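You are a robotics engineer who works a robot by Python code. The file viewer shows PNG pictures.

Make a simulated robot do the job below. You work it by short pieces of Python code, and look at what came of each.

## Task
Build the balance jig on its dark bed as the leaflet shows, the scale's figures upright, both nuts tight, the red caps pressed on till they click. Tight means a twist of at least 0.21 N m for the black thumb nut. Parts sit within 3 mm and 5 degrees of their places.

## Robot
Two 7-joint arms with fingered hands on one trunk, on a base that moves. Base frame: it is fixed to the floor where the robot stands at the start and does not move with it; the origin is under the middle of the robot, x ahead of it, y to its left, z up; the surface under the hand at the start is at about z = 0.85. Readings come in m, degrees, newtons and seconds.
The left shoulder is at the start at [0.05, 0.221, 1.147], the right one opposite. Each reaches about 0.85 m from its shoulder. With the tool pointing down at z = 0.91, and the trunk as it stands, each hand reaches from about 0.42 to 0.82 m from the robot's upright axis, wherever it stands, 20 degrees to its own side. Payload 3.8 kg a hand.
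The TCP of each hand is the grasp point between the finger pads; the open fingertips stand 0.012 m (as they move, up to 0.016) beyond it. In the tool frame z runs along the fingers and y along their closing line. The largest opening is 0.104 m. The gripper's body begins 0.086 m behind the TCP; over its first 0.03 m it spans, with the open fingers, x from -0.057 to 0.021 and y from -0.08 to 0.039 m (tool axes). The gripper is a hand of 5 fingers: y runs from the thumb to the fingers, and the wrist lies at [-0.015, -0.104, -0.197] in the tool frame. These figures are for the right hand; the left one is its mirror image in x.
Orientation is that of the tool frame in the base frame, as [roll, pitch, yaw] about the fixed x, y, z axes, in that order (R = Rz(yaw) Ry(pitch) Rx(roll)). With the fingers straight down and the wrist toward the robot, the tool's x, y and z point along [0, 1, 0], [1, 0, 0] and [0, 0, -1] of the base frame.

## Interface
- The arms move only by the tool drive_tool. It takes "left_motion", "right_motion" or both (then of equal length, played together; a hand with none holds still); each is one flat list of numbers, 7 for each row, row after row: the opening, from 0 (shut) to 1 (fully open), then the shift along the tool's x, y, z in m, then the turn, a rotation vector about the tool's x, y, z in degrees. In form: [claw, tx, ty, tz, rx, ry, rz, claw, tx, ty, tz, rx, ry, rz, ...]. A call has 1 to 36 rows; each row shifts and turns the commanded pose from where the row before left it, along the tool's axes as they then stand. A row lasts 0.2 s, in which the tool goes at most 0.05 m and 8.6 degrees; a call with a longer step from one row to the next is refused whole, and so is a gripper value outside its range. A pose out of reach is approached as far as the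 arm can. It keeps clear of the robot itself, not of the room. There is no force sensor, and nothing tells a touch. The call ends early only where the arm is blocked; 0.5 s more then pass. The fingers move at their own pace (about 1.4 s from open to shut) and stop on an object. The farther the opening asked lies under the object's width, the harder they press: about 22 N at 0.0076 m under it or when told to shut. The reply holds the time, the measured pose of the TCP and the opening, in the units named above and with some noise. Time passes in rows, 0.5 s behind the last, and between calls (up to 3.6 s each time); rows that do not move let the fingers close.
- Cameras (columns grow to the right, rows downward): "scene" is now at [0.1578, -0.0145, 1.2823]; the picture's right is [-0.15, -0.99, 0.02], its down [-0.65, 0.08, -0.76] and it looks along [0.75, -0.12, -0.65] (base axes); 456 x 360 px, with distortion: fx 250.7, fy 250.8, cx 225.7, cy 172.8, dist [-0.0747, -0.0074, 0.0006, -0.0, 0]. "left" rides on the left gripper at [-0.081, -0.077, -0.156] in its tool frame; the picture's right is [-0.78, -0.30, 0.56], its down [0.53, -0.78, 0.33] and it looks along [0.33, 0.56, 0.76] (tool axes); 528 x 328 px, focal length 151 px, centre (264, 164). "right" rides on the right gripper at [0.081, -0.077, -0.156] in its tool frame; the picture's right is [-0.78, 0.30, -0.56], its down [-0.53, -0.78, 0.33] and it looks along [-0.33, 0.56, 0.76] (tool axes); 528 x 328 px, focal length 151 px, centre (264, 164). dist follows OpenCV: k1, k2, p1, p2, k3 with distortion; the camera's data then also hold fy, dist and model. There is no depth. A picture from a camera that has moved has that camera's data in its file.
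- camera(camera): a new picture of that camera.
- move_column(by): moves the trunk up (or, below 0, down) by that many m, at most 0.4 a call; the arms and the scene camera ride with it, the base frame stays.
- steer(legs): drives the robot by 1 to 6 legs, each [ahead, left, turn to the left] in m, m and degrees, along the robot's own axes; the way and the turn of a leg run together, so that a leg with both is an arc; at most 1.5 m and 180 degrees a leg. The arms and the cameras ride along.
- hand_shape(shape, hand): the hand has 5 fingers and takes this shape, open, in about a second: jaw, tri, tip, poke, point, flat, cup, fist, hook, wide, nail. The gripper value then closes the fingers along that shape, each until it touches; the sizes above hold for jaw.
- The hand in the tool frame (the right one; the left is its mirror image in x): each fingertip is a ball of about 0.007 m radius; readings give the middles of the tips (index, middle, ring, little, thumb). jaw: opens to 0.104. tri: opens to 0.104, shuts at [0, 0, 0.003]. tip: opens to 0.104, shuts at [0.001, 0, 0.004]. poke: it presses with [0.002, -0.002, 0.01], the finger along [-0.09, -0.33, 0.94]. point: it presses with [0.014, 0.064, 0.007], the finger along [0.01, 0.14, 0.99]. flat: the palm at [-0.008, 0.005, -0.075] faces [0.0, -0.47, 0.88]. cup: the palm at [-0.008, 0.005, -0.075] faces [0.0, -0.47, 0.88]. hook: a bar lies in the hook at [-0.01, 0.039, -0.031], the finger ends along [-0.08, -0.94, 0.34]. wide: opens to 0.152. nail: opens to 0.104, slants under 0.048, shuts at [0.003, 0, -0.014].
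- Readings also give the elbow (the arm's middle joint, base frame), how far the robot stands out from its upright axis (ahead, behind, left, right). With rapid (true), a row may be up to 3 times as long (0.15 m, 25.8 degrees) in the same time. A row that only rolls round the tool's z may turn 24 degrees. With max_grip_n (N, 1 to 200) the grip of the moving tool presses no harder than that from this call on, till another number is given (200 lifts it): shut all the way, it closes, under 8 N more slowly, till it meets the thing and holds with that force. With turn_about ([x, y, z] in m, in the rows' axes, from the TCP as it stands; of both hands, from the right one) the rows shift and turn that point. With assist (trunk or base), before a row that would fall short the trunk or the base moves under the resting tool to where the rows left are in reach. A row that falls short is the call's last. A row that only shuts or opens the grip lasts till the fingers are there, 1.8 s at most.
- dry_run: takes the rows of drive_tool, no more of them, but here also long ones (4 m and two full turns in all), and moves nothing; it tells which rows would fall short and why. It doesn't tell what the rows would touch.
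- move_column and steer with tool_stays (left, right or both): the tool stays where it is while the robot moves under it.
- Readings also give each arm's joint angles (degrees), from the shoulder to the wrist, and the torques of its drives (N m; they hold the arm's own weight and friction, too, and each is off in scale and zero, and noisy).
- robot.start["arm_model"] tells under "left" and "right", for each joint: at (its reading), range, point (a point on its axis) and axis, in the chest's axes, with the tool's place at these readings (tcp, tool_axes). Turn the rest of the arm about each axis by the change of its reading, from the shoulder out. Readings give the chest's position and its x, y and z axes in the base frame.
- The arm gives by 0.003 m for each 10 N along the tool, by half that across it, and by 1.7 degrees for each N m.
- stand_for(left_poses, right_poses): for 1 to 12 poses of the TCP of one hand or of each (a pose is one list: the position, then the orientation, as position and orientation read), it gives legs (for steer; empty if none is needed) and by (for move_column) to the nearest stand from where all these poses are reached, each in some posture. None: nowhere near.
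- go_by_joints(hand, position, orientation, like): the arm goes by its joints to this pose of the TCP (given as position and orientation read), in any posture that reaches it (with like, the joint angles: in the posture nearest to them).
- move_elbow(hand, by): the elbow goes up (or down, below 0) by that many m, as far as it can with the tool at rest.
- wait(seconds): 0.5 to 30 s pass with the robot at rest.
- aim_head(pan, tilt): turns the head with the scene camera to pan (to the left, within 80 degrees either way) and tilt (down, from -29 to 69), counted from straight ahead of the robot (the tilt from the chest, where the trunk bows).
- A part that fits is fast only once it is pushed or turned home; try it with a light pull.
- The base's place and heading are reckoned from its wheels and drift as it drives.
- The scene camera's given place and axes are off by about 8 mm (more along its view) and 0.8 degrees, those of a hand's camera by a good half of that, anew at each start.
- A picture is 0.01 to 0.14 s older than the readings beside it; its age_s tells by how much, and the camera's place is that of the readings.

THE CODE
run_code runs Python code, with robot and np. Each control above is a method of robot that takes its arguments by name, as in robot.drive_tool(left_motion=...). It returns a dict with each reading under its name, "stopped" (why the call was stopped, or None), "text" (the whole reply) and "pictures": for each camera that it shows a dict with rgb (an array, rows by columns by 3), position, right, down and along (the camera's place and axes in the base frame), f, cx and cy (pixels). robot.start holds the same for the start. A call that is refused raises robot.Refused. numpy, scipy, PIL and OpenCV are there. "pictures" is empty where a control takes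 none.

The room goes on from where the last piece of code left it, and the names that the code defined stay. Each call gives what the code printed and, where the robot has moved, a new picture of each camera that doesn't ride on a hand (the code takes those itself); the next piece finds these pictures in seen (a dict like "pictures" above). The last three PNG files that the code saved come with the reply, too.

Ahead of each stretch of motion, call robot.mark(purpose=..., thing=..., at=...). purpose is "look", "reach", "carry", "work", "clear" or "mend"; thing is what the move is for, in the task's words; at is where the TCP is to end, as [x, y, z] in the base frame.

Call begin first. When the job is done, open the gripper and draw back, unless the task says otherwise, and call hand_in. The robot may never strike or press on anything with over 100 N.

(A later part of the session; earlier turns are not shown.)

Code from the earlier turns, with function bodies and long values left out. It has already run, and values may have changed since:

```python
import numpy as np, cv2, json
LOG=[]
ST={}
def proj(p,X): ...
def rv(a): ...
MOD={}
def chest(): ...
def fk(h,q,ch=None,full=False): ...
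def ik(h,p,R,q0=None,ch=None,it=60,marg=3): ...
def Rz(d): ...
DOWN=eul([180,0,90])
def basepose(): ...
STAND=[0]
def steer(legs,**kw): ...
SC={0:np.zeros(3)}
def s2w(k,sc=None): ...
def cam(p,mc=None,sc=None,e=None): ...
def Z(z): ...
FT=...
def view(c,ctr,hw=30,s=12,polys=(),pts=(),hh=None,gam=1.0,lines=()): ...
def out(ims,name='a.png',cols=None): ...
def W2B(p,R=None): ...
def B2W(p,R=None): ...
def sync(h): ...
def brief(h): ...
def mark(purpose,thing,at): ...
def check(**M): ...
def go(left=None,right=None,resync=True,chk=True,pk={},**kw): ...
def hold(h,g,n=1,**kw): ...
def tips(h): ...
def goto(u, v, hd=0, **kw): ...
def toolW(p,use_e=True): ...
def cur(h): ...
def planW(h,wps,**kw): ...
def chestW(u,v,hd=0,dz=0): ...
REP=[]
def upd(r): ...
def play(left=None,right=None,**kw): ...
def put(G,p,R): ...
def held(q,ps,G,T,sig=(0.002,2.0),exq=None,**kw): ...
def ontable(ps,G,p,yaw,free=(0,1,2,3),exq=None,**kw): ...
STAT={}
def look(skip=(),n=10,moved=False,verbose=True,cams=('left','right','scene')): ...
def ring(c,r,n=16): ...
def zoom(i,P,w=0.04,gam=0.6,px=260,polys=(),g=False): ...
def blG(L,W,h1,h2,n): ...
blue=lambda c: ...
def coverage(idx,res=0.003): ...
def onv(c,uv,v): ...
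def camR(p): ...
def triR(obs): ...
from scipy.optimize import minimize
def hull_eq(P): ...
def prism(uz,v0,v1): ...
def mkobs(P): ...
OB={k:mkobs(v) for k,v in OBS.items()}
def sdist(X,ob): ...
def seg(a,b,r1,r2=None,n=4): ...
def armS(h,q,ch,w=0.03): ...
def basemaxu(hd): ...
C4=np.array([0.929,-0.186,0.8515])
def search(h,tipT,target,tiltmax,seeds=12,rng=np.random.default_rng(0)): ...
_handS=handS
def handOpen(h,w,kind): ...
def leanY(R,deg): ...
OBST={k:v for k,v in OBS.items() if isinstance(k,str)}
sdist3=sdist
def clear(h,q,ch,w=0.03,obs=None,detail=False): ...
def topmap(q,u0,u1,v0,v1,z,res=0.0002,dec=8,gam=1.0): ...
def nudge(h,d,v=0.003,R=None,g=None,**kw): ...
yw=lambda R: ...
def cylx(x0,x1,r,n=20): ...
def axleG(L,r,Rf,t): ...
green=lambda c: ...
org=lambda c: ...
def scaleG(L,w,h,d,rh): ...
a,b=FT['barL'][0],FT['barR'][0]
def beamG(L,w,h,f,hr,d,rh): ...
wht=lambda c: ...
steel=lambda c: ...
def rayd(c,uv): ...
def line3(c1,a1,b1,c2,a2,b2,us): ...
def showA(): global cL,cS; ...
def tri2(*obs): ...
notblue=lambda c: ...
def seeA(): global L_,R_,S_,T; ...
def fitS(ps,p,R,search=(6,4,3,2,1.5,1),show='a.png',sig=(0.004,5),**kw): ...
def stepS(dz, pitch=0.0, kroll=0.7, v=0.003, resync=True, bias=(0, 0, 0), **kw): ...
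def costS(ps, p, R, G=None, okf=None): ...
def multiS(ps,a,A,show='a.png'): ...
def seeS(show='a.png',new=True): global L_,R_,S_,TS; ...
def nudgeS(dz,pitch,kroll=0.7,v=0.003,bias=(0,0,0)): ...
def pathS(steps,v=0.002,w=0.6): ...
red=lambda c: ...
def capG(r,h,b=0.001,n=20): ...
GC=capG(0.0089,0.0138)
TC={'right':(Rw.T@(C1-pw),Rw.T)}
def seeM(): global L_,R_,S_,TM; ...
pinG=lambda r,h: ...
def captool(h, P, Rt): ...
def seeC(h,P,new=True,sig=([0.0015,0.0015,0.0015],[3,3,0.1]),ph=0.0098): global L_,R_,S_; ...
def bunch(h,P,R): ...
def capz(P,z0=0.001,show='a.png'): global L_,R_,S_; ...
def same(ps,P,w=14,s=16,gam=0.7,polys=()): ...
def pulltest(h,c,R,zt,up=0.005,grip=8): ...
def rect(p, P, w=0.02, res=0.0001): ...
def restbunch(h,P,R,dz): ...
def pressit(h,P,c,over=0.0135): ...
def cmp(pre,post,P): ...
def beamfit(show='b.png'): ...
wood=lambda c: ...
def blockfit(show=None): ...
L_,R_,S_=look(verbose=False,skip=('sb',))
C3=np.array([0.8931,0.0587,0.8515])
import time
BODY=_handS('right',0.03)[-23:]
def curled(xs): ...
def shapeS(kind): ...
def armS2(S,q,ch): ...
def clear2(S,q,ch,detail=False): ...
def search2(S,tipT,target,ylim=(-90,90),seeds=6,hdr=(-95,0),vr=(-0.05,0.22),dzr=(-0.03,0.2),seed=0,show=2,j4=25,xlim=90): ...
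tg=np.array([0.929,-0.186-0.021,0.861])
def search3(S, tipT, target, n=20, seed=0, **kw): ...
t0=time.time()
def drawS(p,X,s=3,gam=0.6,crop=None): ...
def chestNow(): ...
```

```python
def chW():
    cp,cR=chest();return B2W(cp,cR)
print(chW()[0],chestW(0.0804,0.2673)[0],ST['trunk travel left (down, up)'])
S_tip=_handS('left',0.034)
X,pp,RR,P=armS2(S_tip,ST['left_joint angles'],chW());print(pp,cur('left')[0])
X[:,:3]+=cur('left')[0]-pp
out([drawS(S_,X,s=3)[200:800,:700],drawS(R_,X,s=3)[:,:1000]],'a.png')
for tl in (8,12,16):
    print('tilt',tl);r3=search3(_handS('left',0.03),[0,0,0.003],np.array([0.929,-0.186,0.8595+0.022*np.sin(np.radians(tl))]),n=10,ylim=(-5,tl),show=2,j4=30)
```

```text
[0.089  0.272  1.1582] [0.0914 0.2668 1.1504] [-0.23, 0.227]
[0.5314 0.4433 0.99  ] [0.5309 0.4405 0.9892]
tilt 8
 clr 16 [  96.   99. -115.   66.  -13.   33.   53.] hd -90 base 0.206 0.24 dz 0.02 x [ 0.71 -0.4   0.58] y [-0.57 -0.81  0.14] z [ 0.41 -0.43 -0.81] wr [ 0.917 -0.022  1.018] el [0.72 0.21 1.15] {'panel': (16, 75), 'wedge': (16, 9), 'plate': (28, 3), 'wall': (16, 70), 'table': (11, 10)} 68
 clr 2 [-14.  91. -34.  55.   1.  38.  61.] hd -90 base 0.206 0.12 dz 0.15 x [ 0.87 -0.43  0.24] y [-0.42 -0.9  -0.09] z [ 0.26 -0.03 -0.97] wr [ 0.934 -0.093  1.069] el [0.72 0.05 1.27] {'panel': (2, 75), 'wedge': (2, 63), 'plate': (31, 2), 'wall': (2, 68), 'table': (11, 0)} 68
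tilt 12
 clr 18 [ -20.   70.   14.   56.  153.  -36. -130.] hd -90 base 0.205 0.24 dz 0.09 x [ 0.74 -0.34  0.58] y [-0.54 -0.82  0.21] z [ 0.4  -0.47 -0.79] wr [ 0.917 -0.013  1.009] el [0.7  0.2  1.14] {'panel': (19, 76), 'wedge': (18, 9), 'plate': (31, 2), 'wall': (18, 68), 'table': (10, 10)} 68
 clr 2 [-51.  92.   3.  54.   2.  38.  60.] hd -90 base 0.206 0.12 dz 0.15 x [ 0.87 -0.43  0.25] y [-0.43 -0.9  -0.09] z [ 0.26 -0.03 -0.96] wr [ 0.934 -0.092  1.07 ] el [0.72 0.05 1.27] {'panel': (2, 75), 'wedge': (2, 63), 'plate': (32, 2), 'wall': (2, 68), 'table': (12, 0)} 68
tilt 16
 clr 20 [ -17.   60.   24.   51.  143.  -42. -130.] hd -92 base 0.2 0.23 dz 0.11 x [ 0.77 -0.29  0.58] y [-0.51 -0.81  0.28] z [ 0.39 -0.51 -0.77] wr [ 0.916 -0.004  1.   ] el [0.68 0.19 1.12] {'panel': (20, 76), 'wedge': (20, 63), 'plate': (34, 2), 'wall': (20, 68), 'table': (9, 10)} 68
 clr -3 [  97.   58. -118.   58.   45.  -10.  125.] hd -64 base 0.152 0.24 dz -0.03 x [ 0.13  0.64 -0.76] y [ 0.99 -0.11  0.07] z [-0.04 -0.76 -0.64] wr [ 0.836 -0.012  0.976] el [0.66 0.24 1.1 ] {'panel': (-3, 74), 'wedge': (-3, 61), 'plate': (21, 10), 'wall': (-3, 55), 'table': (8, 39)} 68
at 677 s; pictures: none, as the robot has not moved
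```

```python
out([drawS(S_,X,s=3)[200:800,:600],drawS(R_,X,s=2)[:600,:700]],'a.png')
print(ST['stands out'],{k:v for k,v in robot.start.items() if 'stand' in k})
# pictures that show the base
cand=[]
for i,p in enumerate(LOG):
    if p['cam']=='scene': b=cam(p)['position'][:2]-[0.14,-0.005];continue
    c=cam(p)
    try: P_=np.r_[b+[0.15,0.0],0.25]
    except: continue
    z=(P_-c['position'])@c['along']
    if z>0.1:
        uv=proj(c,P_[None])[0]
        if 20<uv[0]<508 and 20<uv[1]<308: cand.append((i,p['cam'],uv.round().tolist()))
print(len(cand),cand[-40:])
```

```text
[0.518, 0.388, 0.554, 0.475] {'stands out': [0.628, 0.323, 0.468, 0.517]}
224 [(514, 'left', [391.0, 154.0]), (515, 'right', [109.0, 258.0]), (517, 'left', [391.0, 154.0]), (518, 'right', [108.0, 259.0]), (520, 'left', [391.0, 154.0]), (521, 'right', [107.0, 260.0]), (523, 'left', [391.0, 153.0]), (524, 'right', [109.0, 258.0]), (526, 'left', [391.0, 154.0]), (527, 'right', [110.0, 257.0]), (529, 'left', [391.0, 154.0]), (530, 'right', [108.0, 259.0]), (532, 'left', [391.0, 154.0]), (533, 'right', [105.0, 260.0]), (535, 'left', [391.0, 153.0]), (536, 'right', [108.0, 258.0]), (538, 'left', [391.0, 153.0]), (539, 'right', [108.0, 257.0]), (541, 'left', [391.0, 153.0]), (542, 'right', [92.0, 239.0]), (544, 'left', [388.0, 171.0]), (545, 'right', [92.0, 238.0]), (547, 'left', [389.0, 170.0]), (548, 'right', [91.0, 238.0]), (550, 'left', [389.0, 169.0]), (551, 'right', [91.0, 238.0]), (553, 'left', [390.0, 169.0]), (554, 'right', [93.0, 238.0]), (556, 'left', [389.0, 169.0]), (557, 'right', [90.0, 238.0]), (559, 'left', [389.0, 169.0]), (560, 'right', [92.0, 237.0]), (562, 'left', [407.0, 169.0]), (563, 'right', [92.0, 238.0]), (565, 'left', [381.0, 169.0]), (566, 'right', [92.0, 238.0]), (568, 'left',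 [381.0, 169.0]), (569, 'right', [91.0, 238.0]), (571, 'left', [420.0, 182.0]), (572, 'right', [91.0, 238.0])]
at 677 s; pictures: a.png
```

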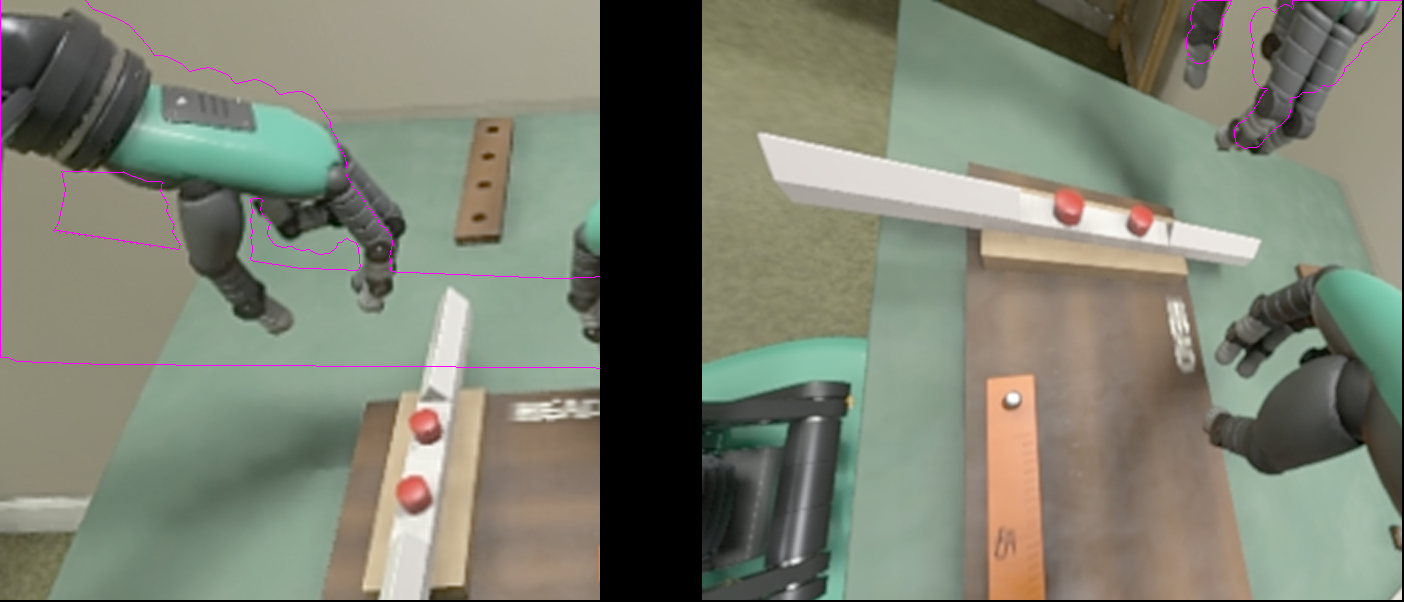

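```python
g=lambda p,s=1.6:cv2.resize((255*(p['rgb']/255.)**0.6).astype(np.uint8),None,fx=s,fy=s,interpolation=cv2.INTER_CUBIC)
out([g(LOG[571]),g(LOG[572]),g(LOG[562]),g(LOG[541])],'a.png',cols=2)
```

```text
at 677 s; pictures: a.png
```

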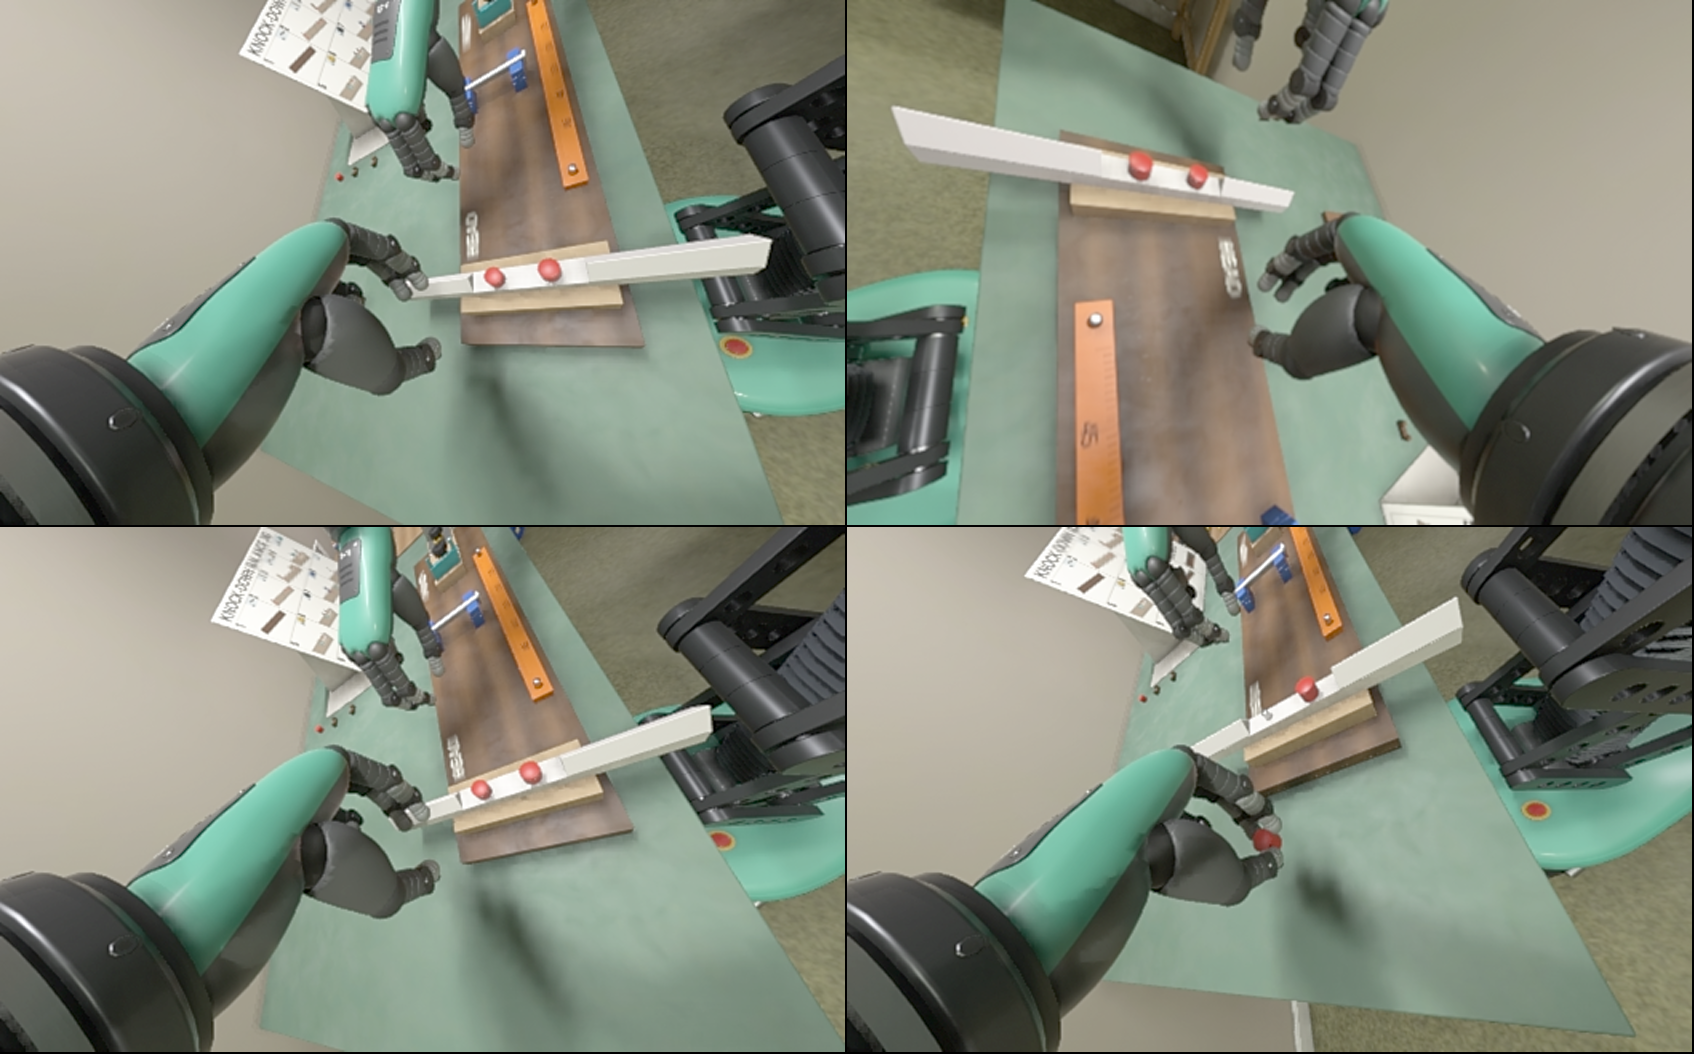

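```python
E=tri2((cam(LOG[571]),(736/1.6,346/1.6)),(cam(LOG[541]),((1535-847)/1.6,(810-527)/1.6)));print(E,E[:2]-[0.0804,0.2673])
E=tri2((cam(LOG[571]),(736/1.6,346/1.6)),(cam(LOG[562]),(722/1.6,(840-527)/1.6)));print(E)
off=cam(LOG[573])['position'][:2]-[0.0804,0.2673];print(off,LOG[573]['cam'])
def basemap(i,z=0.22):
    j=i
    while LOG[j]['cam']!='scene': j+=1
    b=cam(LOG[j])['position'][:2]-off;c=cam(LOG[i])
    im=topmap(LOG[i],b[0]-0.45,b[0]+0.45,b[1]-0.45,b[1]+0.45,z,res=0.002,dec=0,gam=0.6)
    us=np.arange(b[0]+0.45,b[0]-0.45,-0.002)[:im.shape[0]];vs=np.arange(b[1]+0.45,b[1]-0.45,-0.002)[:im.shape[1]]
    Zd=(us[:,None]-c['position'][0])*c['along'][0]+(vs[None]-c['position'][1])*c['along'][1]+(z-c['position'][2])*c['along'][2];im[Zd<0.05]=0
    for k in range(25,450,50): im[k,::3]=(255,255,0);im[::3,k]=(255,255,0)
    cv2.circle(im,(225,225),4,(255,0,0),-1);cv2.putText(im,str(i),(5,20),0,0.6,(255,255,255),1);return im
sc_=[]
for i,p in enumerate(LOG[:-1]):
    if p['cam']=='scene' or i<170: continue
    im=p['rgb'].astype(float);m=(im[...,1]>im[...,0]*1.45)&(im[...,1]>100)
    j=i
    while LOG[j]['cam']!='scene': j+=1
    b=cam(LOG[j])['position'][:2]-off;c=cam(p);pts=np.array([[b[0]+x,b[1]+y,0.22] for x,y in((-0.3,0),(-0.2,0.15),(-0.2,-0.15),(0,0.25),(0,-0.25))]);z=(pts-c['position'])@c['along'];uv=proj(c,pts)
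    sc_.append((int(((z>0.05)&(uv[:,0]>0)&(uv[:,0]<528)&(uv[:,1]>0)&(uv[:,1]<328)).sum()),i))
sc_.sort(reverse=True);print(sc_[:30])
out([basemap(i) for i in (541,571,572,sc_[0][1],sc_[5][1],sc_[15][1])],'a.png',cols=3)
```

```text
[0.1547 0.408  0.2588] [0.0743 0.1407]
[0.1621 0.411  0.2897]
[ 0.1353 -0.0016] scene
[(5, 568), (5, 565), (5, 427), (5, 415), (5, 409), (5, 406), (5, 328), (5, 325), (4, 559), (4, 556), (4, 553), (4, 550), (4, 547), (4, 544), (4, 412), (3, 562), (3, 541), (3, 538), (3, 535), (3, 532), (3, 529), (3, 526), (3, 523), (3, 520), (3, 517), (3, 514), (3, 511), (3, 508), (3, 505), (3, 424)]
at 677 s; pictures: a.png
```

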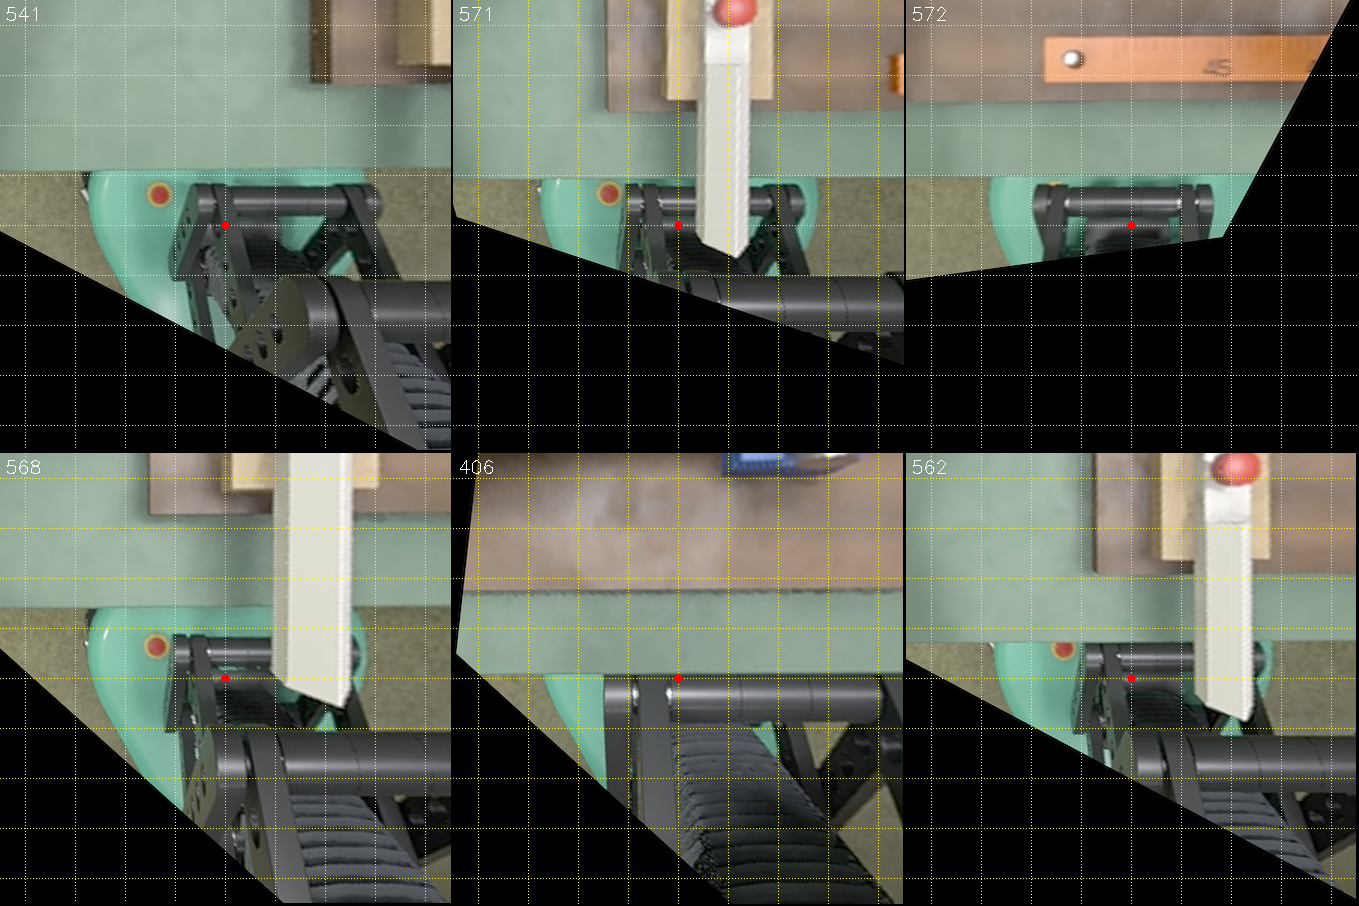

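```python
RC3=Rz(-38)@DOWN;pc3=np.r_[C3[:2],0.8627]-RC3@np.array([0.0005,0.0008,0])
mark('reach','red cap',pc3)
goto(0.168,0.27)
L_,R_,S_=look(moved=True)
wp=[([0.74,0.19,0.94],Rz(5)@DOWN,0.28),(pc3+np.array([-0.03,0.035,0.05]),RC3,0.29),(pc3+Z(0.04),RC3,0.29),(pc3+Z(0.026),RC3,0.29)]
sync('right');pl_=planW('right',wp,v=0.03,blend=0.02);q=ST['right_joint angles'];ch=chW()
for k,(p_,R__,g_) in enumerate(pl_):
    pw,Rw=B2W(p_,R__);q,e=ik('right',pw,Rw,q,ch)
    if k%3==0 or k==len(pl_)-1: print(k,pw.round(3),q.round(),round(e*1e3,1),{k_:v[0] for k_,v in clear('right',q,ch,detail=True).items()})
print(check(right=pl_))
```

```text
base T [0.1657 0.2683 0.    ] hd -21.0 stopped None dt 1.5
stand 170 base [0.1637 0.2664]
  left pts 1 edges 353 med 0.15 tcp off [-0.4 -1.2  0.3]
  right pts 0 edges 247 med 0.17 tcp off [-0.3  1.4  0.3]
  scene pts 0 edges 617 med 0.13
0 [0.617 0.249 0.949] [  89.   47.  -82.  120. -109.   60. -155.] 0.0 {'panel': 217, 'wedge': 280, 'plate': 232, 'wall': 295, 'table': 98}
3 [0.674 0.221 0.945] [  90.   45.  -83.  113. -119.   65. -137.] 0.0 {'panel': 165, 'wedge': 242, 'plate': 200, 'wall': 243, 'table': 93}
6 [0.734 0.191 0.94 ] [  90.   39.  -84.  103. -127.   73. -120.] 0.0 {'panel': 114, 'wedge': 195, 'plate': 174, 'wall': 193, 'table': 88}
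9 [0.796 0.145 0.927] [  90.   34.  -84.   87. -131.   78. -109.] 0.0 {'panel': 61, 'wedge': 141, 'plate': 129, 'wall': 129, 'table': 76}
12 [0.859 0.094 0.913] [  90.   23.  -85.   62. -134.   80. -102.] 0.0 {'panel': 40, 'wedge': 94, 'plate': 76, 'wall': 70, 'table': 61}
15 [0.892 0.057 0.888] [  89.   18.  -85.   46. -133.   73. -108.] 0.2 {'panel': 33, 'wedge': 71, 'plate': 50, 'wall': 38, 'table': 37}
True
at 678 s; pictures: scene
```

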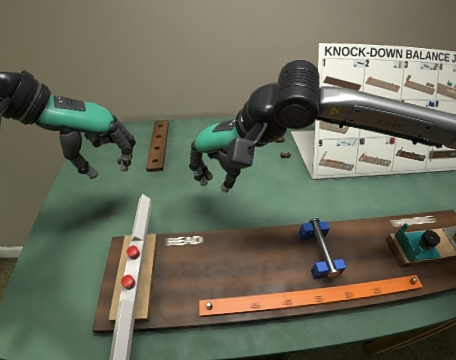

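```python
play(right=pl_)
FT['red3'][1]='gone'
L_,R_,S_=look(verbose=False)
print(clear('right',ST['right_joint angles'],chW(),detail=True))
C3,_=ontable([R_,S_],GC,C3,0,ok=red,search=(3,2,1.5),free=(0,1),sharp=0.5,hw=40,s=6)
polys=[np.array(OBST[k]) for k in('panel','wedge','plate')]+put(GC,C4,np.eye(3))[0]
out([view(cam(R_),(264,164),264,3,hh=164,polys=[],lines=[np.array([o[1][i],o[2][i]]) for o in (OB['wedge'],OB['panel']) for i in range(len(o[1])) if min(o[1][i][1],o[2][i][1])>-0.1]+[ring(C4,0.009,17)],gam=0.7)],'b.png');RH3=R_
```

```text
right W [0.8946 0.0589 0.8876] yaw/tilt [  0.2   0.2 -38. ] w 0.0291 | err mm [ 2.4  0.1 -1.1] deg [0.3 0.1 0. ] q [  89   18  -84   45 -133   72 -108]
{'panel': (33, 60), 'wedge': (71, 55), 'plate': (51, 0), 'wall': (35, 6), 'table': (36, 0)}
pos [0.8962 0.0576 0.8515] yaw 0.0 moved mm [ 3.1 -1.1  0. ] 0.0 +- [0.5 0.5] px [[0.01, -0.01], [-0.03, 0.03]]
at 682 s; pictures: scene, a.png, b.png
```

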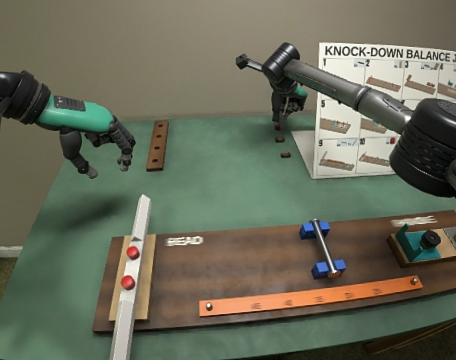

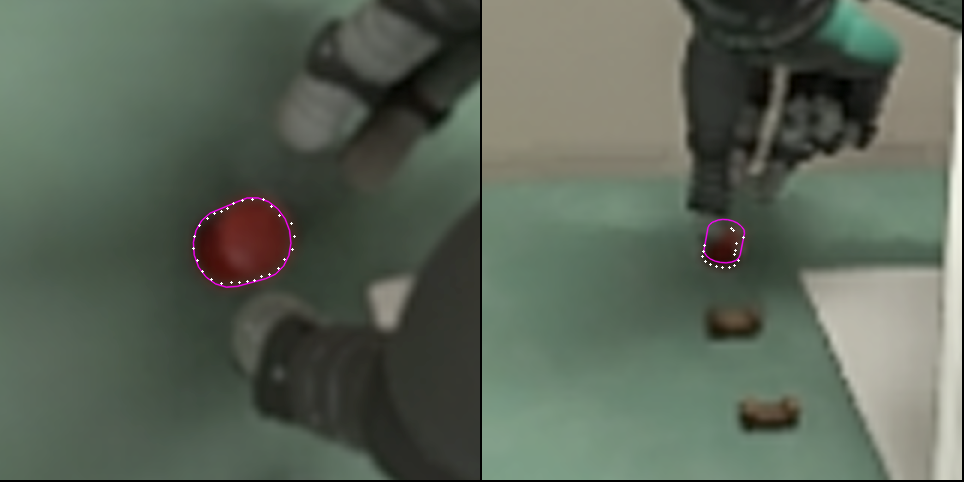

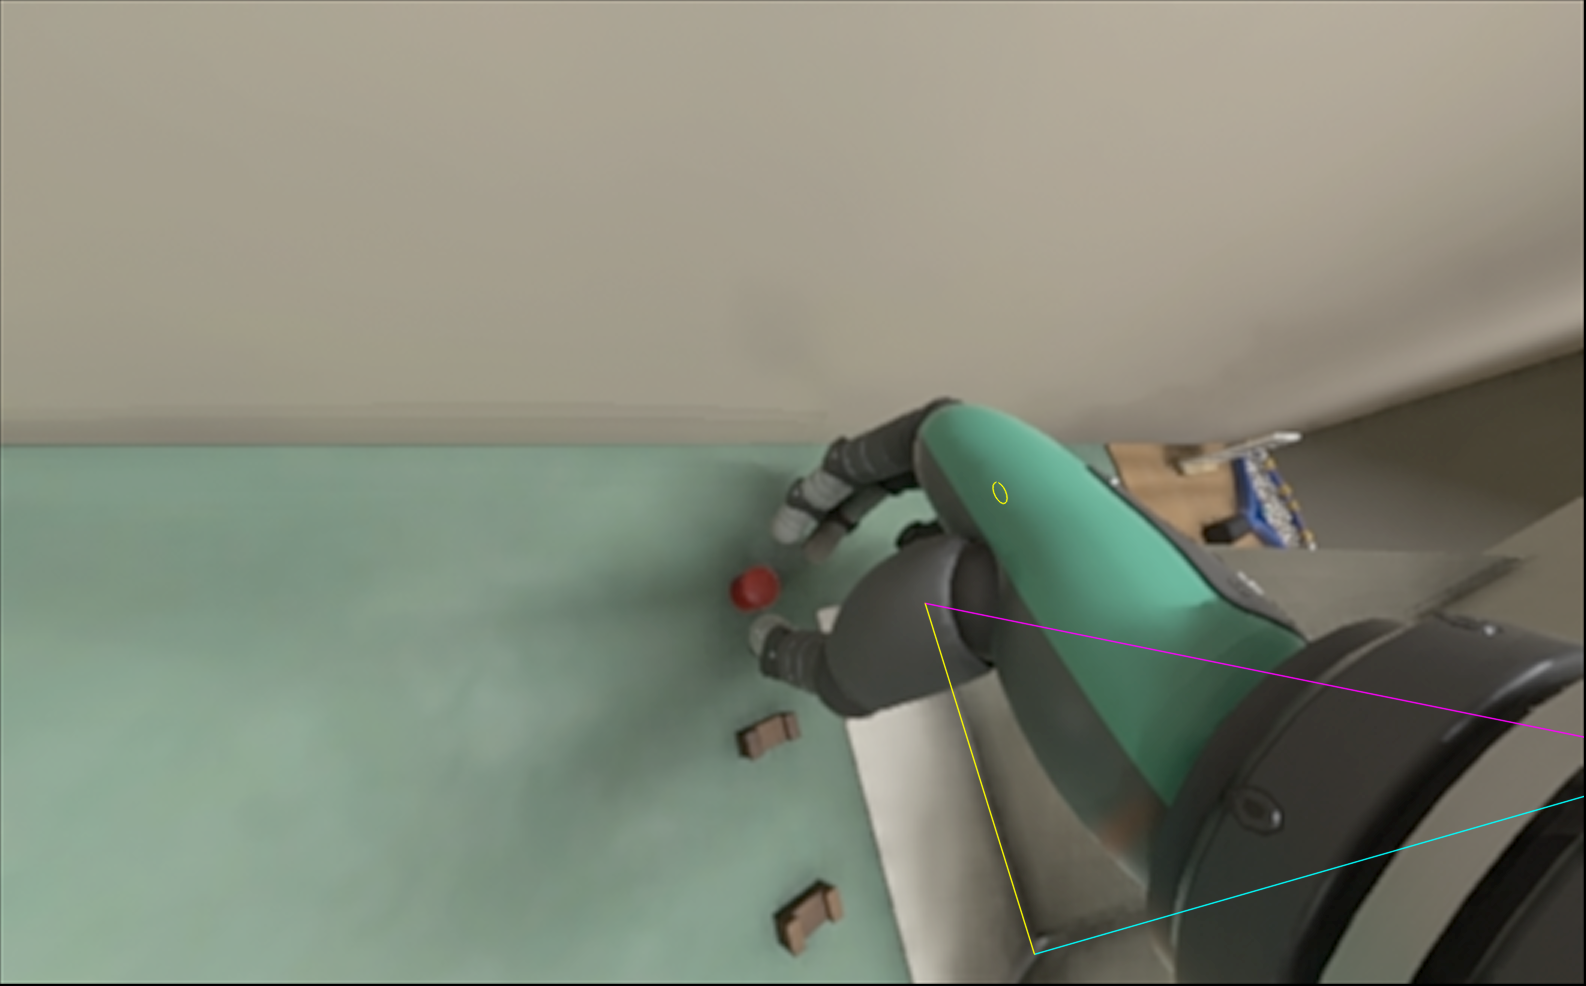

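```python
pc3=np.r_[C3[:2],0.8632]-RC3@np.array([0.0003,0.0008,0])
go(right=[(pc3+Z(0.014),RC3,0.27),(pc3,RC3,0.25)],pk=dict(v=0.008,blend=0.002))
hold('right',0.08,2,max_grip_n=18);print(tips('right')[[0,1,4]])
L_,R_,S_=look(verbose=False)
pw,Rw=toolW(R_);TC['right']=(Rw.T@(C3-pw),Rw.T)
TC['right']=held(R_,[R_],GC,TC['right'],search=(3,2,1.5),sig=([0.002,0.002,0.0003],[2,2,0.1]),ok=red,exq=[],sharp=0.5,hw=30,s=8);print(TC['right'][0])
mark('carry','red cap',[0.60,0.16,1.0])
p,R=cur('right')
go(right=[(p+Z(0.025),R),(p+np.array([-0.035,0.04,0.05]),R),([0.80,0.15,0.93],Rz(-25)@DOWN)],pk=dict(v=0.025,blend=0.012))
L_,R_,S_=look(verbose=False)
out([view(cam(R_),(264,164),264,3,hh=164,polys=[],lines=[np.array([o[1][i],o[2][i]]) for o in (OB['wedge'],OB['panel']) for i in range(len(o[1])) if min(o[1][i][1],o[2][i][1])>-0.1]+[ring(C4,0.009,17)],gam=0.7)],'b.png')
```

```text
right W [0.8952 0.0587 0.8641] yaw/tilt [ -0.   0. -38.] w 0.0258 | err mm [-0.2  0.8  0.9] deg [-0.  0. -0.] q [  87   16  -85   43 -134   70 -107]
right W [0.895  0.0587 0.8641] yaw/tilt [ -0.   0. -38.] w 0.0107 | err mm [-0.3  0.8  0.9] deg [-0.  0. -0.] q [  87   16  -85   43 -134   70 -107]
[[ 0.009   0.0097  0.0041]
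 [-0.0078  0.0121  0.0034]
 [-0.0005 -0.013   0.0037]]
moved mm [-0.6 -0.7  0. ] deg [ 0.07 -0.07 -0.  ] +- [1.4 0.9 0.3] [1.99 1.99 0.1 ] px [[0.01, 0.0]]
[-0.001   0.0014  0.0126]
right W [0.799  0.1509 0.9281] yaw/tilt [ -0.2   0.1 -25.2] w 0.0106 | err mm [-1.   0.9 -1.9] deg [-0.2  0.1 -0.2] q [  91   28  -85   83 -133   85  -99]
at 687 s; pictures: scene, a.png, b.png
```

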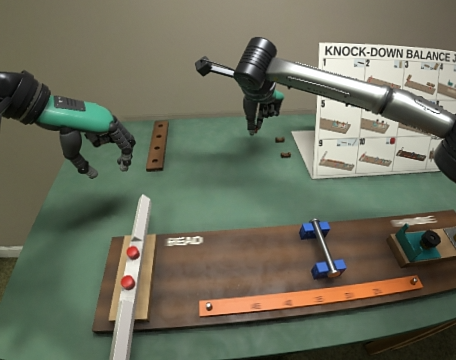

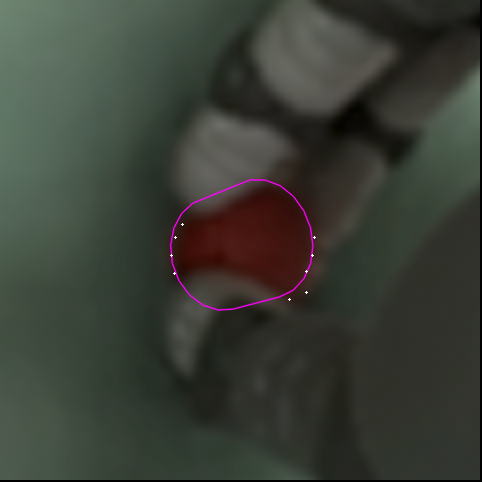

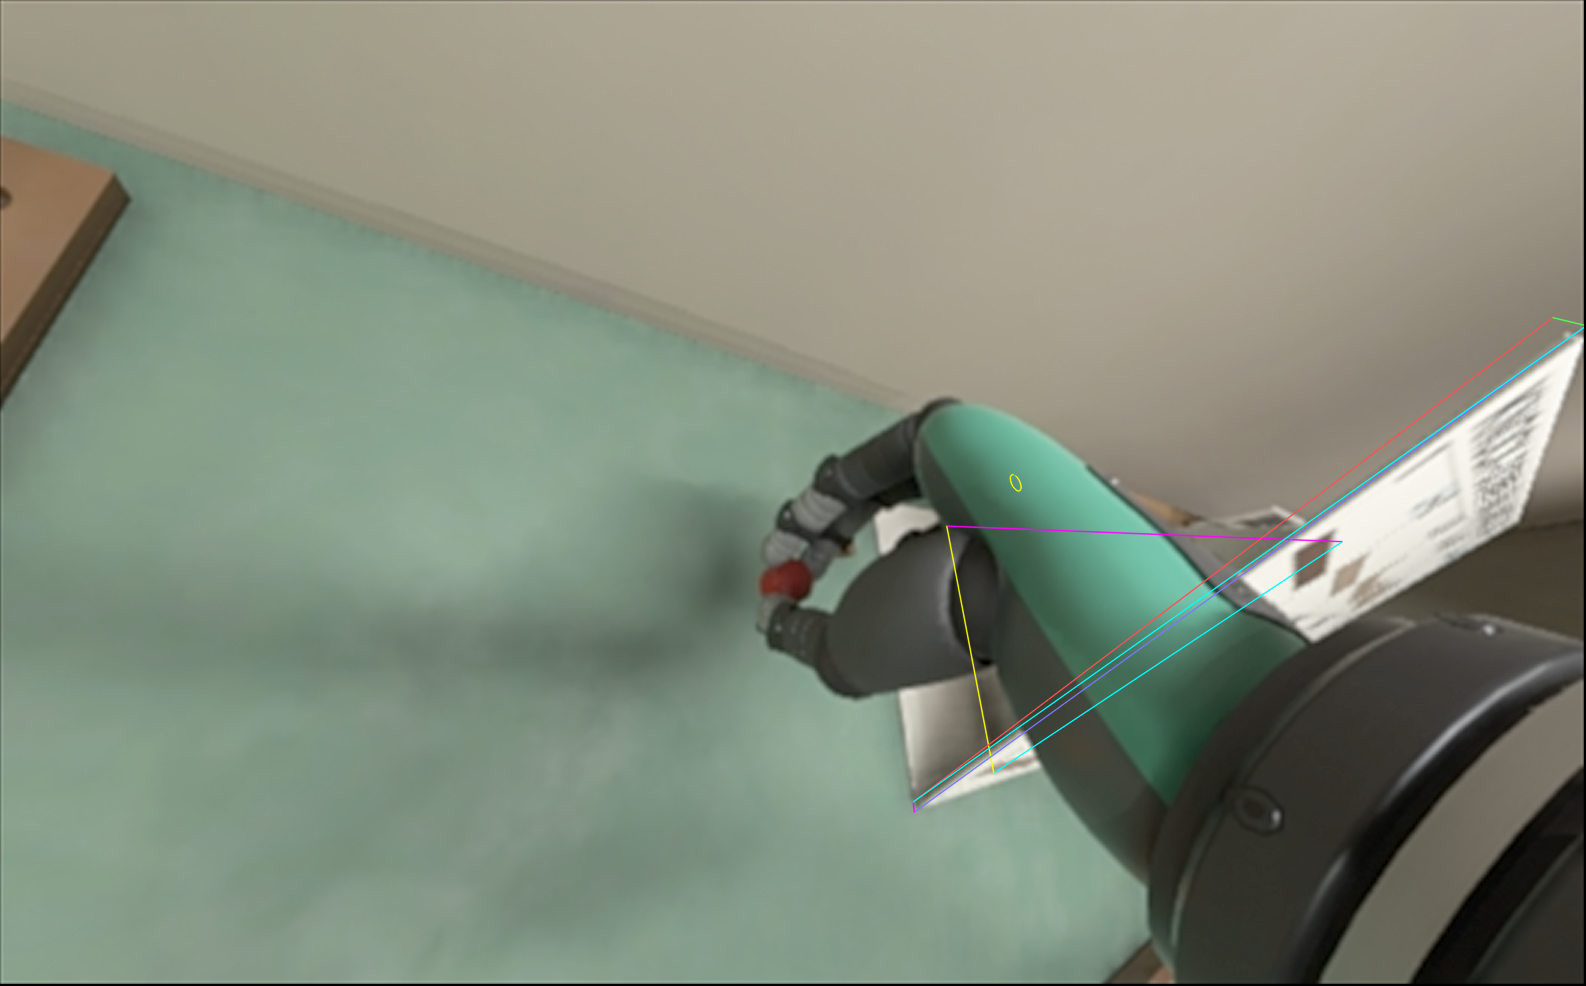

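```python
S_tip=_handS('left',0.032)
def best4(hd,v,dz,tl,u=None,q0=None,j5=150,j4=30,target=None):
    u=basemaxu(hd)-0.005 if u is None else u;ch=chestW(u,v,hd,dz);m=MOD['left'];lo=m['rng'][:,0]+8;hi=m['rng'][:,1]-8;lo[3]=j4;hi[4]=j5;hi[5]=-12
    target=np.array([0.929,-0.186,0.860+0.02*np.sin(np.radians(tl))]) if target is None else target;sc=np.r_[[50]*7,0.02]
    def eq(y): x=y*sc;pp,RR,_,_=fk('left',x[:7],ch,True);return (pp+RR@[0,0,0.003]-target)*20
    def ineq(y):
        x=y*sc;X,pp,RR,P=armS2(S_tip,x[:7],ch);D=[sdist3(X[:,:3],OB[k])-X[:,3] for k in('panel','wedge')]+[0.972-X[:,0]-X[:,3]];t=X[:,2]-X[:,3]-np.where(X[:,0]-X[:,3]<0.876,0.8555,0.8515)
        return np.r_[(np.concatenate(D)-x[7])*20,(t-np.where(np.linalg.norm(X[:,:3]-target,axis=1)<0.035,0.001,0.008))*20,np.sin(np.radians(tl))-RR[2,1],RR[2,1]+0.1]
    best=None
    for q0_ in ([q0] if q0 is not None else [[73,60,-67,45,145,-45,-126],[20,80,-10,55,145,-40,-126]]):
        R=np.array([[0.74,-0.34,0.58],[-0.54,-0.82,0.21],[0.4,-0.47,-0.79]]).T;U,_,Vt=np.linalg.svd(R);R=U@Vt
        q=np.clip(ik('left',target,R,q0_,ch,marg=10,it=40)[0],lo,hi)
        r=minimize(lambda y:-y[7],np.r_[q,0]/sc,method='SLSQP',bounds=list(zip(np.r_[lo,-0.2]/sc,np.r_[hi,0.04]/sc)),constraints=[dict(type='eq',fun=eq),dict(type='ineq',fun=ineq)],options=dict(maxiter=60))
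        if np.abs(eq(r.x)).max()<0.02 and ineq(r.x).min()>-0.02 and (best is None or r.x[7]>best[7]/0.02): best=r.x*sc
    return best,ch,u
for dz in (0,0.06):
 for hd in (-65,-75,-85):
  for v in (0.18,0.24,0.30):
    x,ch,u=best4(hd,v,dz,12)
    bm=Rz(-hd)@np.r_[0.331-u,0.385-v,0]
    if x is None: print(dz,hd,v,'none');continue
    X,pp,RR,P=armS2(S_tip,x[:7],ch)
    print(dz,hd,v,round(u,3),'clr %.0f'%(x[7]*1e3),x[:7].round(),'x',RR[:,0].round(2),'y',RR[:,1].round(2),'wr',P[5].round(3),'el',P[3].round(2),'beam end',bm[:2].round(2))
```

```text
0 -65 0.18 0.149 clr 14 [  64.   58.  -53.   39.  133.  -48. -121.] x [ 0.71 -0.32  0.63] y [-0.55 -0.81  0.21] wr [ 0.908 -0.008  1.002] el [0.65 0.19 1.06] beam end [-0.11  0.25]
0 -65 0.24 0.149 clr 8 [  71.   48.  -57.   30.  131.  -41. -122.] x [ 0.7  -0.24  0.67] y [-0.49 -0.85  0.21] wr [ 0.888 -0.006  0.996] el [0.63 0.19 1.06] beam end [-0.05  0.23]
0 -65 0.3 0.149 clr -16 [  79.   42.  -84.   30.  146.  -16. -115.] x [ 0.68 -0.05  0.73] y [-0.29 -0.93  0.21] wr [ 0.836 -0.018  0.984] el [0.62 0.22 1.07] beam end [0.  0.2]
0 -75 0.18 0.166 clr 18 [  42.   79.  -46.   56.  150.  -41. -120.] x [ 0.74 -0.33  0.58] y [-0.53 -0.82  0.21] wr [ 0.914 -0.012  1.008] el [0.68 0.2  1.09] beam end [-0.16  0.21]
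0 -75 0.24 0.166 clr 18 [  68.   69.  -71.   43.  150.  -42. -119.] x [ 0.74 -0.33  0.58] y [-0.53 -0.82  0.21] wr [ 0.914 -0.012  1.008] el [0.68 0.2  1.09] beam end [-0.1  0.2]
0 -75 0.3 0.166 clr 13 [  66.   54.  -49.   30.  125.  -42. -115.] x [ 0.73 -0.27  0.62] y [-0.49 -0.84  0.21] wr [ 0.898 -0.01   1.003] el [0.65 0.2  1.06] beam end [-0.04  0.18]
0 -85 0.18 0.188 clr 18 [ 125.  106. -131.   69.  150.  -37. -120.] x [ 0.74 -0.33  0.58] y [-0.53 -0.82  0.21] wr [ 0.914 -0.012  1.008] el [0.69 0.22 1.1 ] beam end [-0.19  0.16]
0 -85 0.24 0.188 clr 17 [ -17.   81.   11.   61.  150.  -36. -117.] x [ 0.74 -0.33  0.59] y [-0.53 -0.82  0.21] wr [ 0.913 -0.012  1.008] el [0.7  0.22 1.1 ] beam end [-0.13  0.15]
0 -85 0.3 0.188 clr 17 [  50.   77.  -54.   48.  150.  -37. -116.] x [ 0.74 -0.33  0.59] y [-0.53 -0.82  0.21] wr [ 0.913 -0.012  1.008] el [0.7  0.22 1.09] beam end [-0.07  0.15]
0.06 -65 0.18 0.149 clr 7 [  58.   51.  -48.   30.  142.  -46. -140.] x [ 0.65 -0.28  0.7 ] y [-0.57 -0.8   0.21] wr [0.898 0.    0.989] el [0.63 0.17 1.09] beam end [-0.11  0.25]
0.06 -65 0.24 0.149 clr -1 [  61.   45.  -51.   30.  139.  -30. -135.] x [ 0.66 -0.15  0.73] y [-0.43 -0.88  0.21] wr [ 0.862 -0.006  0.983] el [0.62 0.19 1.09] beam end [-0.05  0.23]
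0.06 -65 0.3 none
0.06 -75 0.18 0.166 clr 15 [  32.   65.  -24.   44.  138.  -49. -131.] x [ 0.69 -0.36  0.63] y [-0.6  -0.77  0.21] wr [ 0.919 -0.006  1.001] el [0.66 0.18 1.09] beam end [-0.16  0.21]
0.06 -75 0.24 0.166 clr 13 [  51.   58.  -40.   32.  137.  -46. -131.] x [ 0.69 -0.32  0.64] y [-0.57 -0.8   0.21] wr [ 0.909 -0.006  1.   ] el [0.66 0.18 1.09] beam end [-0.1  0.2]
0.06 -75 0.3 0.166 clr 5 [  58.   51.  -48.   30.  137.  -30. -127.] x [ 0.7  -0.19  0.68] y [-0.44 -0.87  0.21] wr [ 0.874 -0.008  0.993] el [0.64 0.2  1.09] beam end [-0.04  0.18]
0.06 -85 0.18 0.188 clr 18 [ -26.   70.   23.   62.  145.  -40. -124.] x [ 0.74 -0.34  0.58] y [-0.54 -0.82  0.21] wr [ 0.915 -0.012  1.009] el [0.69 0.2  1.12] beam end [-0.19  0.16]
0.06 -85 0.24 0.188 clr 18 [   9.   74.  -13.   52.  150.  -38. -125.] x [ 0.74 -0.34  0.58] y [-0.54 -0.82  0.21] wr [ 0.915 -0.012  1.009] el [0.69 0.2  1.12] beam end [-0.13  0.15]
0.06 -85 0.3 0.188 clr 17 [  38.   63.  -26.   36.  131.  -43. -121.] x [ 0.74 -0.34  0.59] y [-0.54 -0.82  0.21] wr [ 0.914 -0.012  1.008] el [0.68 0.2  1.1 ] beam end [-0.07  0.15]
at 687 s; pictures: none, as the robot has not moved
```

```python
x,ch,u=best4(-75,0.18,0,12,u=0.163);X,pp,R4,P=armS2(S_tip,x[:7],ch);q4=x[:7].copy();print(x.round(3),pp,R4.round(2))
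def swivel(q,ch,dq=4,n=14):
    o=[]
    for s_ in(1,-1):
        q_=np.array(q,float);p0,R0=fk('left',q_,ch);prev=None
        for k in range(n):
            pp,RR,pts,axs=fk('left',q_,ch,True);J=np.r_[np.cross(axs,pp-pts).T,axs.T];N=np.linalg.svd(J)[2][-1]
            if prev is None: N=N*np.sign(N[4])*s_
            elif N@prev<0: N=-N
            prev=N;q_=ik('left',p0,R0,q_+N*dq/abs(N[4]) if abs(N[4])>0.25 else q_+N*16,ch,marg=-20)[0];o.append((s_*(k+1),q_.copy()))
    return [q for k,q in sorted(o,key=lambda t:t[0])]
for q_ in swivel(q4,ch)[::2]:
    X,pp,RR,P=armS2(S_tip,q_,ch);print(q_.round(),'el',P[3].round(3),{k:v[0] for k,v in clear2(S_tip,q_,ch,True).items()})
```

```text
[  43.749   78.569  -47.787   54.636  150.     -41.601 -120.267    0.018] [ 0.9278 -0.1846  0.8665] [[ 0.74 -0.53  0.41]
 [-0.33 -0.82 -0.46]
 [ 0.58  0.21 -0.79]]
[  26.   55.   15.   55.   93.  -61. -106.] el [0.644 0.176 1.   ] {'panel': 14, 'wedge': 18, 'plate': 31, 'wall': 12, 'table': 10}
[  25.   59.    9.   55.  101.  -57. -106.] el [0.651 0.186 1.012] {'panel': 17, 'wedge': 18, 'plate': 31, 'wall': 13, 'table': 10}
[  24.   63.    2.   55.  109.  -53. -107.] el [0.657 0.193 1.025] {'panel': 19, 'wedge': 18, 'plate': 31, 'wall': 13, 'table': 10}
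[  24.   66.   -4.   55.  117.  -50. -109.] el [0.663 0.198 1.039] {'panel': 21, 'wedge': 18, 'plate': 31, 'wall': 13, 'table': 10}
[  26.   70.  -12.   55.  125.  -48. -111.] el [0.667 0.202 1.053] {'panel': 21, 'wedge': 18, 'plate': 31, 'wall': 14, 'table': 10}
[  29.   73.  -21.   55.  133.  -45. -114.] el [0.671 0.203 1.066] {'panel': 21, 'wedge': 18, 'plate': 31, 'wall': 15, 'table': 10}
[  34.   76.  -33.   55.  142.  -43. -117.] el [0.675 0.203 1.08 ] {'panel': 20, 'wedge': 18, 'plate': 31, 'wall': 16, 'table': 10}
[  49.   79.  -56.   55.  154.  -41. -122.] el [0.678 0.2   1.098] {'panel': 18, 'wedge': 18, 'plate': 31, 'wall': 18, 'table': 10}
[  64.   81.  -75.   55.  161.  -40. -125.] el [0.68  0.197 1.109] {'panel': 16, 'wedge': 18, 'plate': 31, 'wall': 20, 'table': 10}
[  80.   81.  -96.   55.  169.  -39. -129.] el [0.681 0.193 1.119] {'panel': 15, 'wedge': 18, 'plate': 31, 'wall': 21, 'table': 10}
[  97.   80. -117.   55.  178.  -39. -133.] el [0.682 0.188 1.13 ] {'panel': 12, 'wedge': 18, 'plate': 31, 'wall': 22, 'table': 10}
[ 106.   79. -131.   55.  184.  -39. -136.] el [0.682 0.183 1.137] {'panel': 10, 'wedge': 18, 'plate': 31, 'wall': 21, 'table': 10}
[ 106.   79. -131.   55.  184.  -39. -136.] el [0.682 0.183 1.137] {'panel': 10, 'wedge': 18, 'plate': 31, 'wall': 21, 'table': 10}
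[ 106.   79. -131.   55.  184.  -39. -136.] el [0.682 0.183 1.137] {'panel': 10, 'wedge': 18, 'plate': 31, 'wall': 21, 'table': 10}
at 687 s; pictures: none, as the robot has not moved
```

```python
go(right=[([0.70,0.15,0.98],Rz(-5)@DOWN),([0.60,0.11,1.0],Rz(10)@DOWN)],pk=dict(v=0.035,blend=0.03))
def legsW(pts):
    A,t=s2w(STAND[0]);th=np.degrees(np.arctan2(A[1,0],A[0,0]));b,h0=basepose();L=[]
    for u,v,hd in pts:
        tb=W2B([u,v,0]);tb[2]=0;hd=hd-th;d=Rz(-h0)@(tb-b);ph=np.radians(hd-h0)
        a=d[:2] if abs(ph)<np.radians(0.7) else np.linalg.solve(np.array([[np.sin(ph),-(1-np.cos(ph))],[1-np.cos(ph),np.sin(ph)]])/ph,d[:2])
        L.append([float(a[0]),float(a[1]),float(hd-h0) if abs(ph)>=np.radians(0.7) else 0.]);b,h0=tb,hd
    return L
L=legsW([(0.112,0.225,-38),(0.161,0.18,-75)]);print(L)
mark('reach','red cap behind the leaflet',C4+Z(0.012))
r=steer(L)
upd(robot.aim_head(pan=66,tilt=36))
L_,R_,S_=look(moved=True);brief('left');brief('right');print(chW())
```

```text
right W [0.6003 0.1094 1.0021] yaw/tilt [ 0.2 -0.1 10.3] w 0.0111 | err mm [ 0.3 -0.6  2.1] deg [ 0.2 -0.   0.3] q [  93   68  -76  136 -115   78 -121]
[[-0.03602897636568432, -0.056292968581347795, -37.83095411590262], [0.06570552939712271, 0.016305082999232723, -36.99999999999999]]
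base T [0.1679 0.1883 0.    ] hd -93.1 stopped None dt 4.5
stand 174 base [0.158  0.1764]
  left pts 0 edges 57 med 0.94 tcp off [-0.7  0.2  0.1]
  right pts 0 edges 80 med 0.66 tcp off [1.5 0.5 0.4]
  scene pts 0 edges 216 med 0.80
left W [ 0.4599 -0.1986  0.9898] yaw/tilt [  -0.1    0.3 -136.8] w 0.036 | err mm [ 2.1  1.1 -0.1] deg [0.2 0.1 0.1] q [102  71 -89 116 107 -59 -22]
right W [ 0.1459 -0.2879  1.0014] yaw/tilt [  0.4  -0.2 -61.2] w 0.01 | err mm [-4.3 -1.2  0.9] deg [ 0.2 -0.1  0.2] q [  93   68  -76  136 -115   78 -121]
(array([0.1598, 0.1659, 1.158 ]), array([[ 0.3137,  0.9486,  0.0424],
       [-0.94  ,  0.3165, -0.1271],
       [-0.134 , -0.    ,  0.991 ]]))
at 696 s; pictures: scene
```

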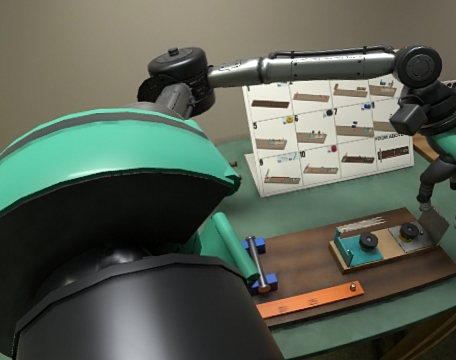

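```python
print(REP[-2][:600]); print(SC[STAND[0]],SC[STAND[0]-1] if STAND[0]-1 in SC else None)
def over(p,s=2):
    c=cam(p);H,W=p['rgb'].shape[:2];ln=[]
    for k in STAT:
        for pc,(E,eq) in zip(STAT[k][0],STAT[k][2]):
            for a_,b_,n1,n2 in E:
                if n1@n2<0.85:
                    X=pc[a_]+(pc[b_]-pc[a_])*np.linspace(0,1,20)[:,None];d=X-c['position'];z=d@c['along'];X=X[(z>0.03)&(np.linalg.norm(d,axis=1)/np.maximum(z,1e-3)<(1.6 if p['cam']=='scene' else 3))]
                    if len(X)>1: ln.append(X)
    return view(c,(W//2,H//2),W//2,s,hh=H//2,lines=ln,gam=0.7)
out([over(S_),over(L_),over(R_)],'a.png',cols=2)
```

```text
time: 694.0
left_position: [0.3677, -0.3432, 0.9903]
left_orientation: [-180.0, 0.2, -68.1]
left_width: 0.036
left_shape: tri
left_fingertips: [[-0.0089, 0.0234, 0.0042], [0.0081, 0.0234, 0.0046], [0.0252, -0.0076, -0.0558], [0.036, -0.0078, -0.0619], [-0.0004, -0.0244, 0.0033]]
left_joint angles: [102.1, 70.6, -89.2, 116.5, 107.0, -59.2, -22.4]
left_joint torques: [11.94, 0.19, 7.53, -1.63, 0.29, 0.88, -0.34]
left_elbow: [0.6998, -0.0814, 1.1622]
right_position: [0.0398, -0.3103, 1.0009]
right_orientation: [-179.9, -0.2, 7.2]
right_width: 0.0102
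right_shape: tri
right_fingertips: [[0.0078, 0.
[-0.0093 -0.0056  0.0168] [-0.0015 -0.0004  0.0058]
at 696 s; pictures: none, as the robot has not moved
```

```python
out([over(S_)],'a.png');out([over(L_)],'b.png');out([over(R_)],'c.png')
```

```text
at 696 s; pictures: a.png, b.png, c.png
```

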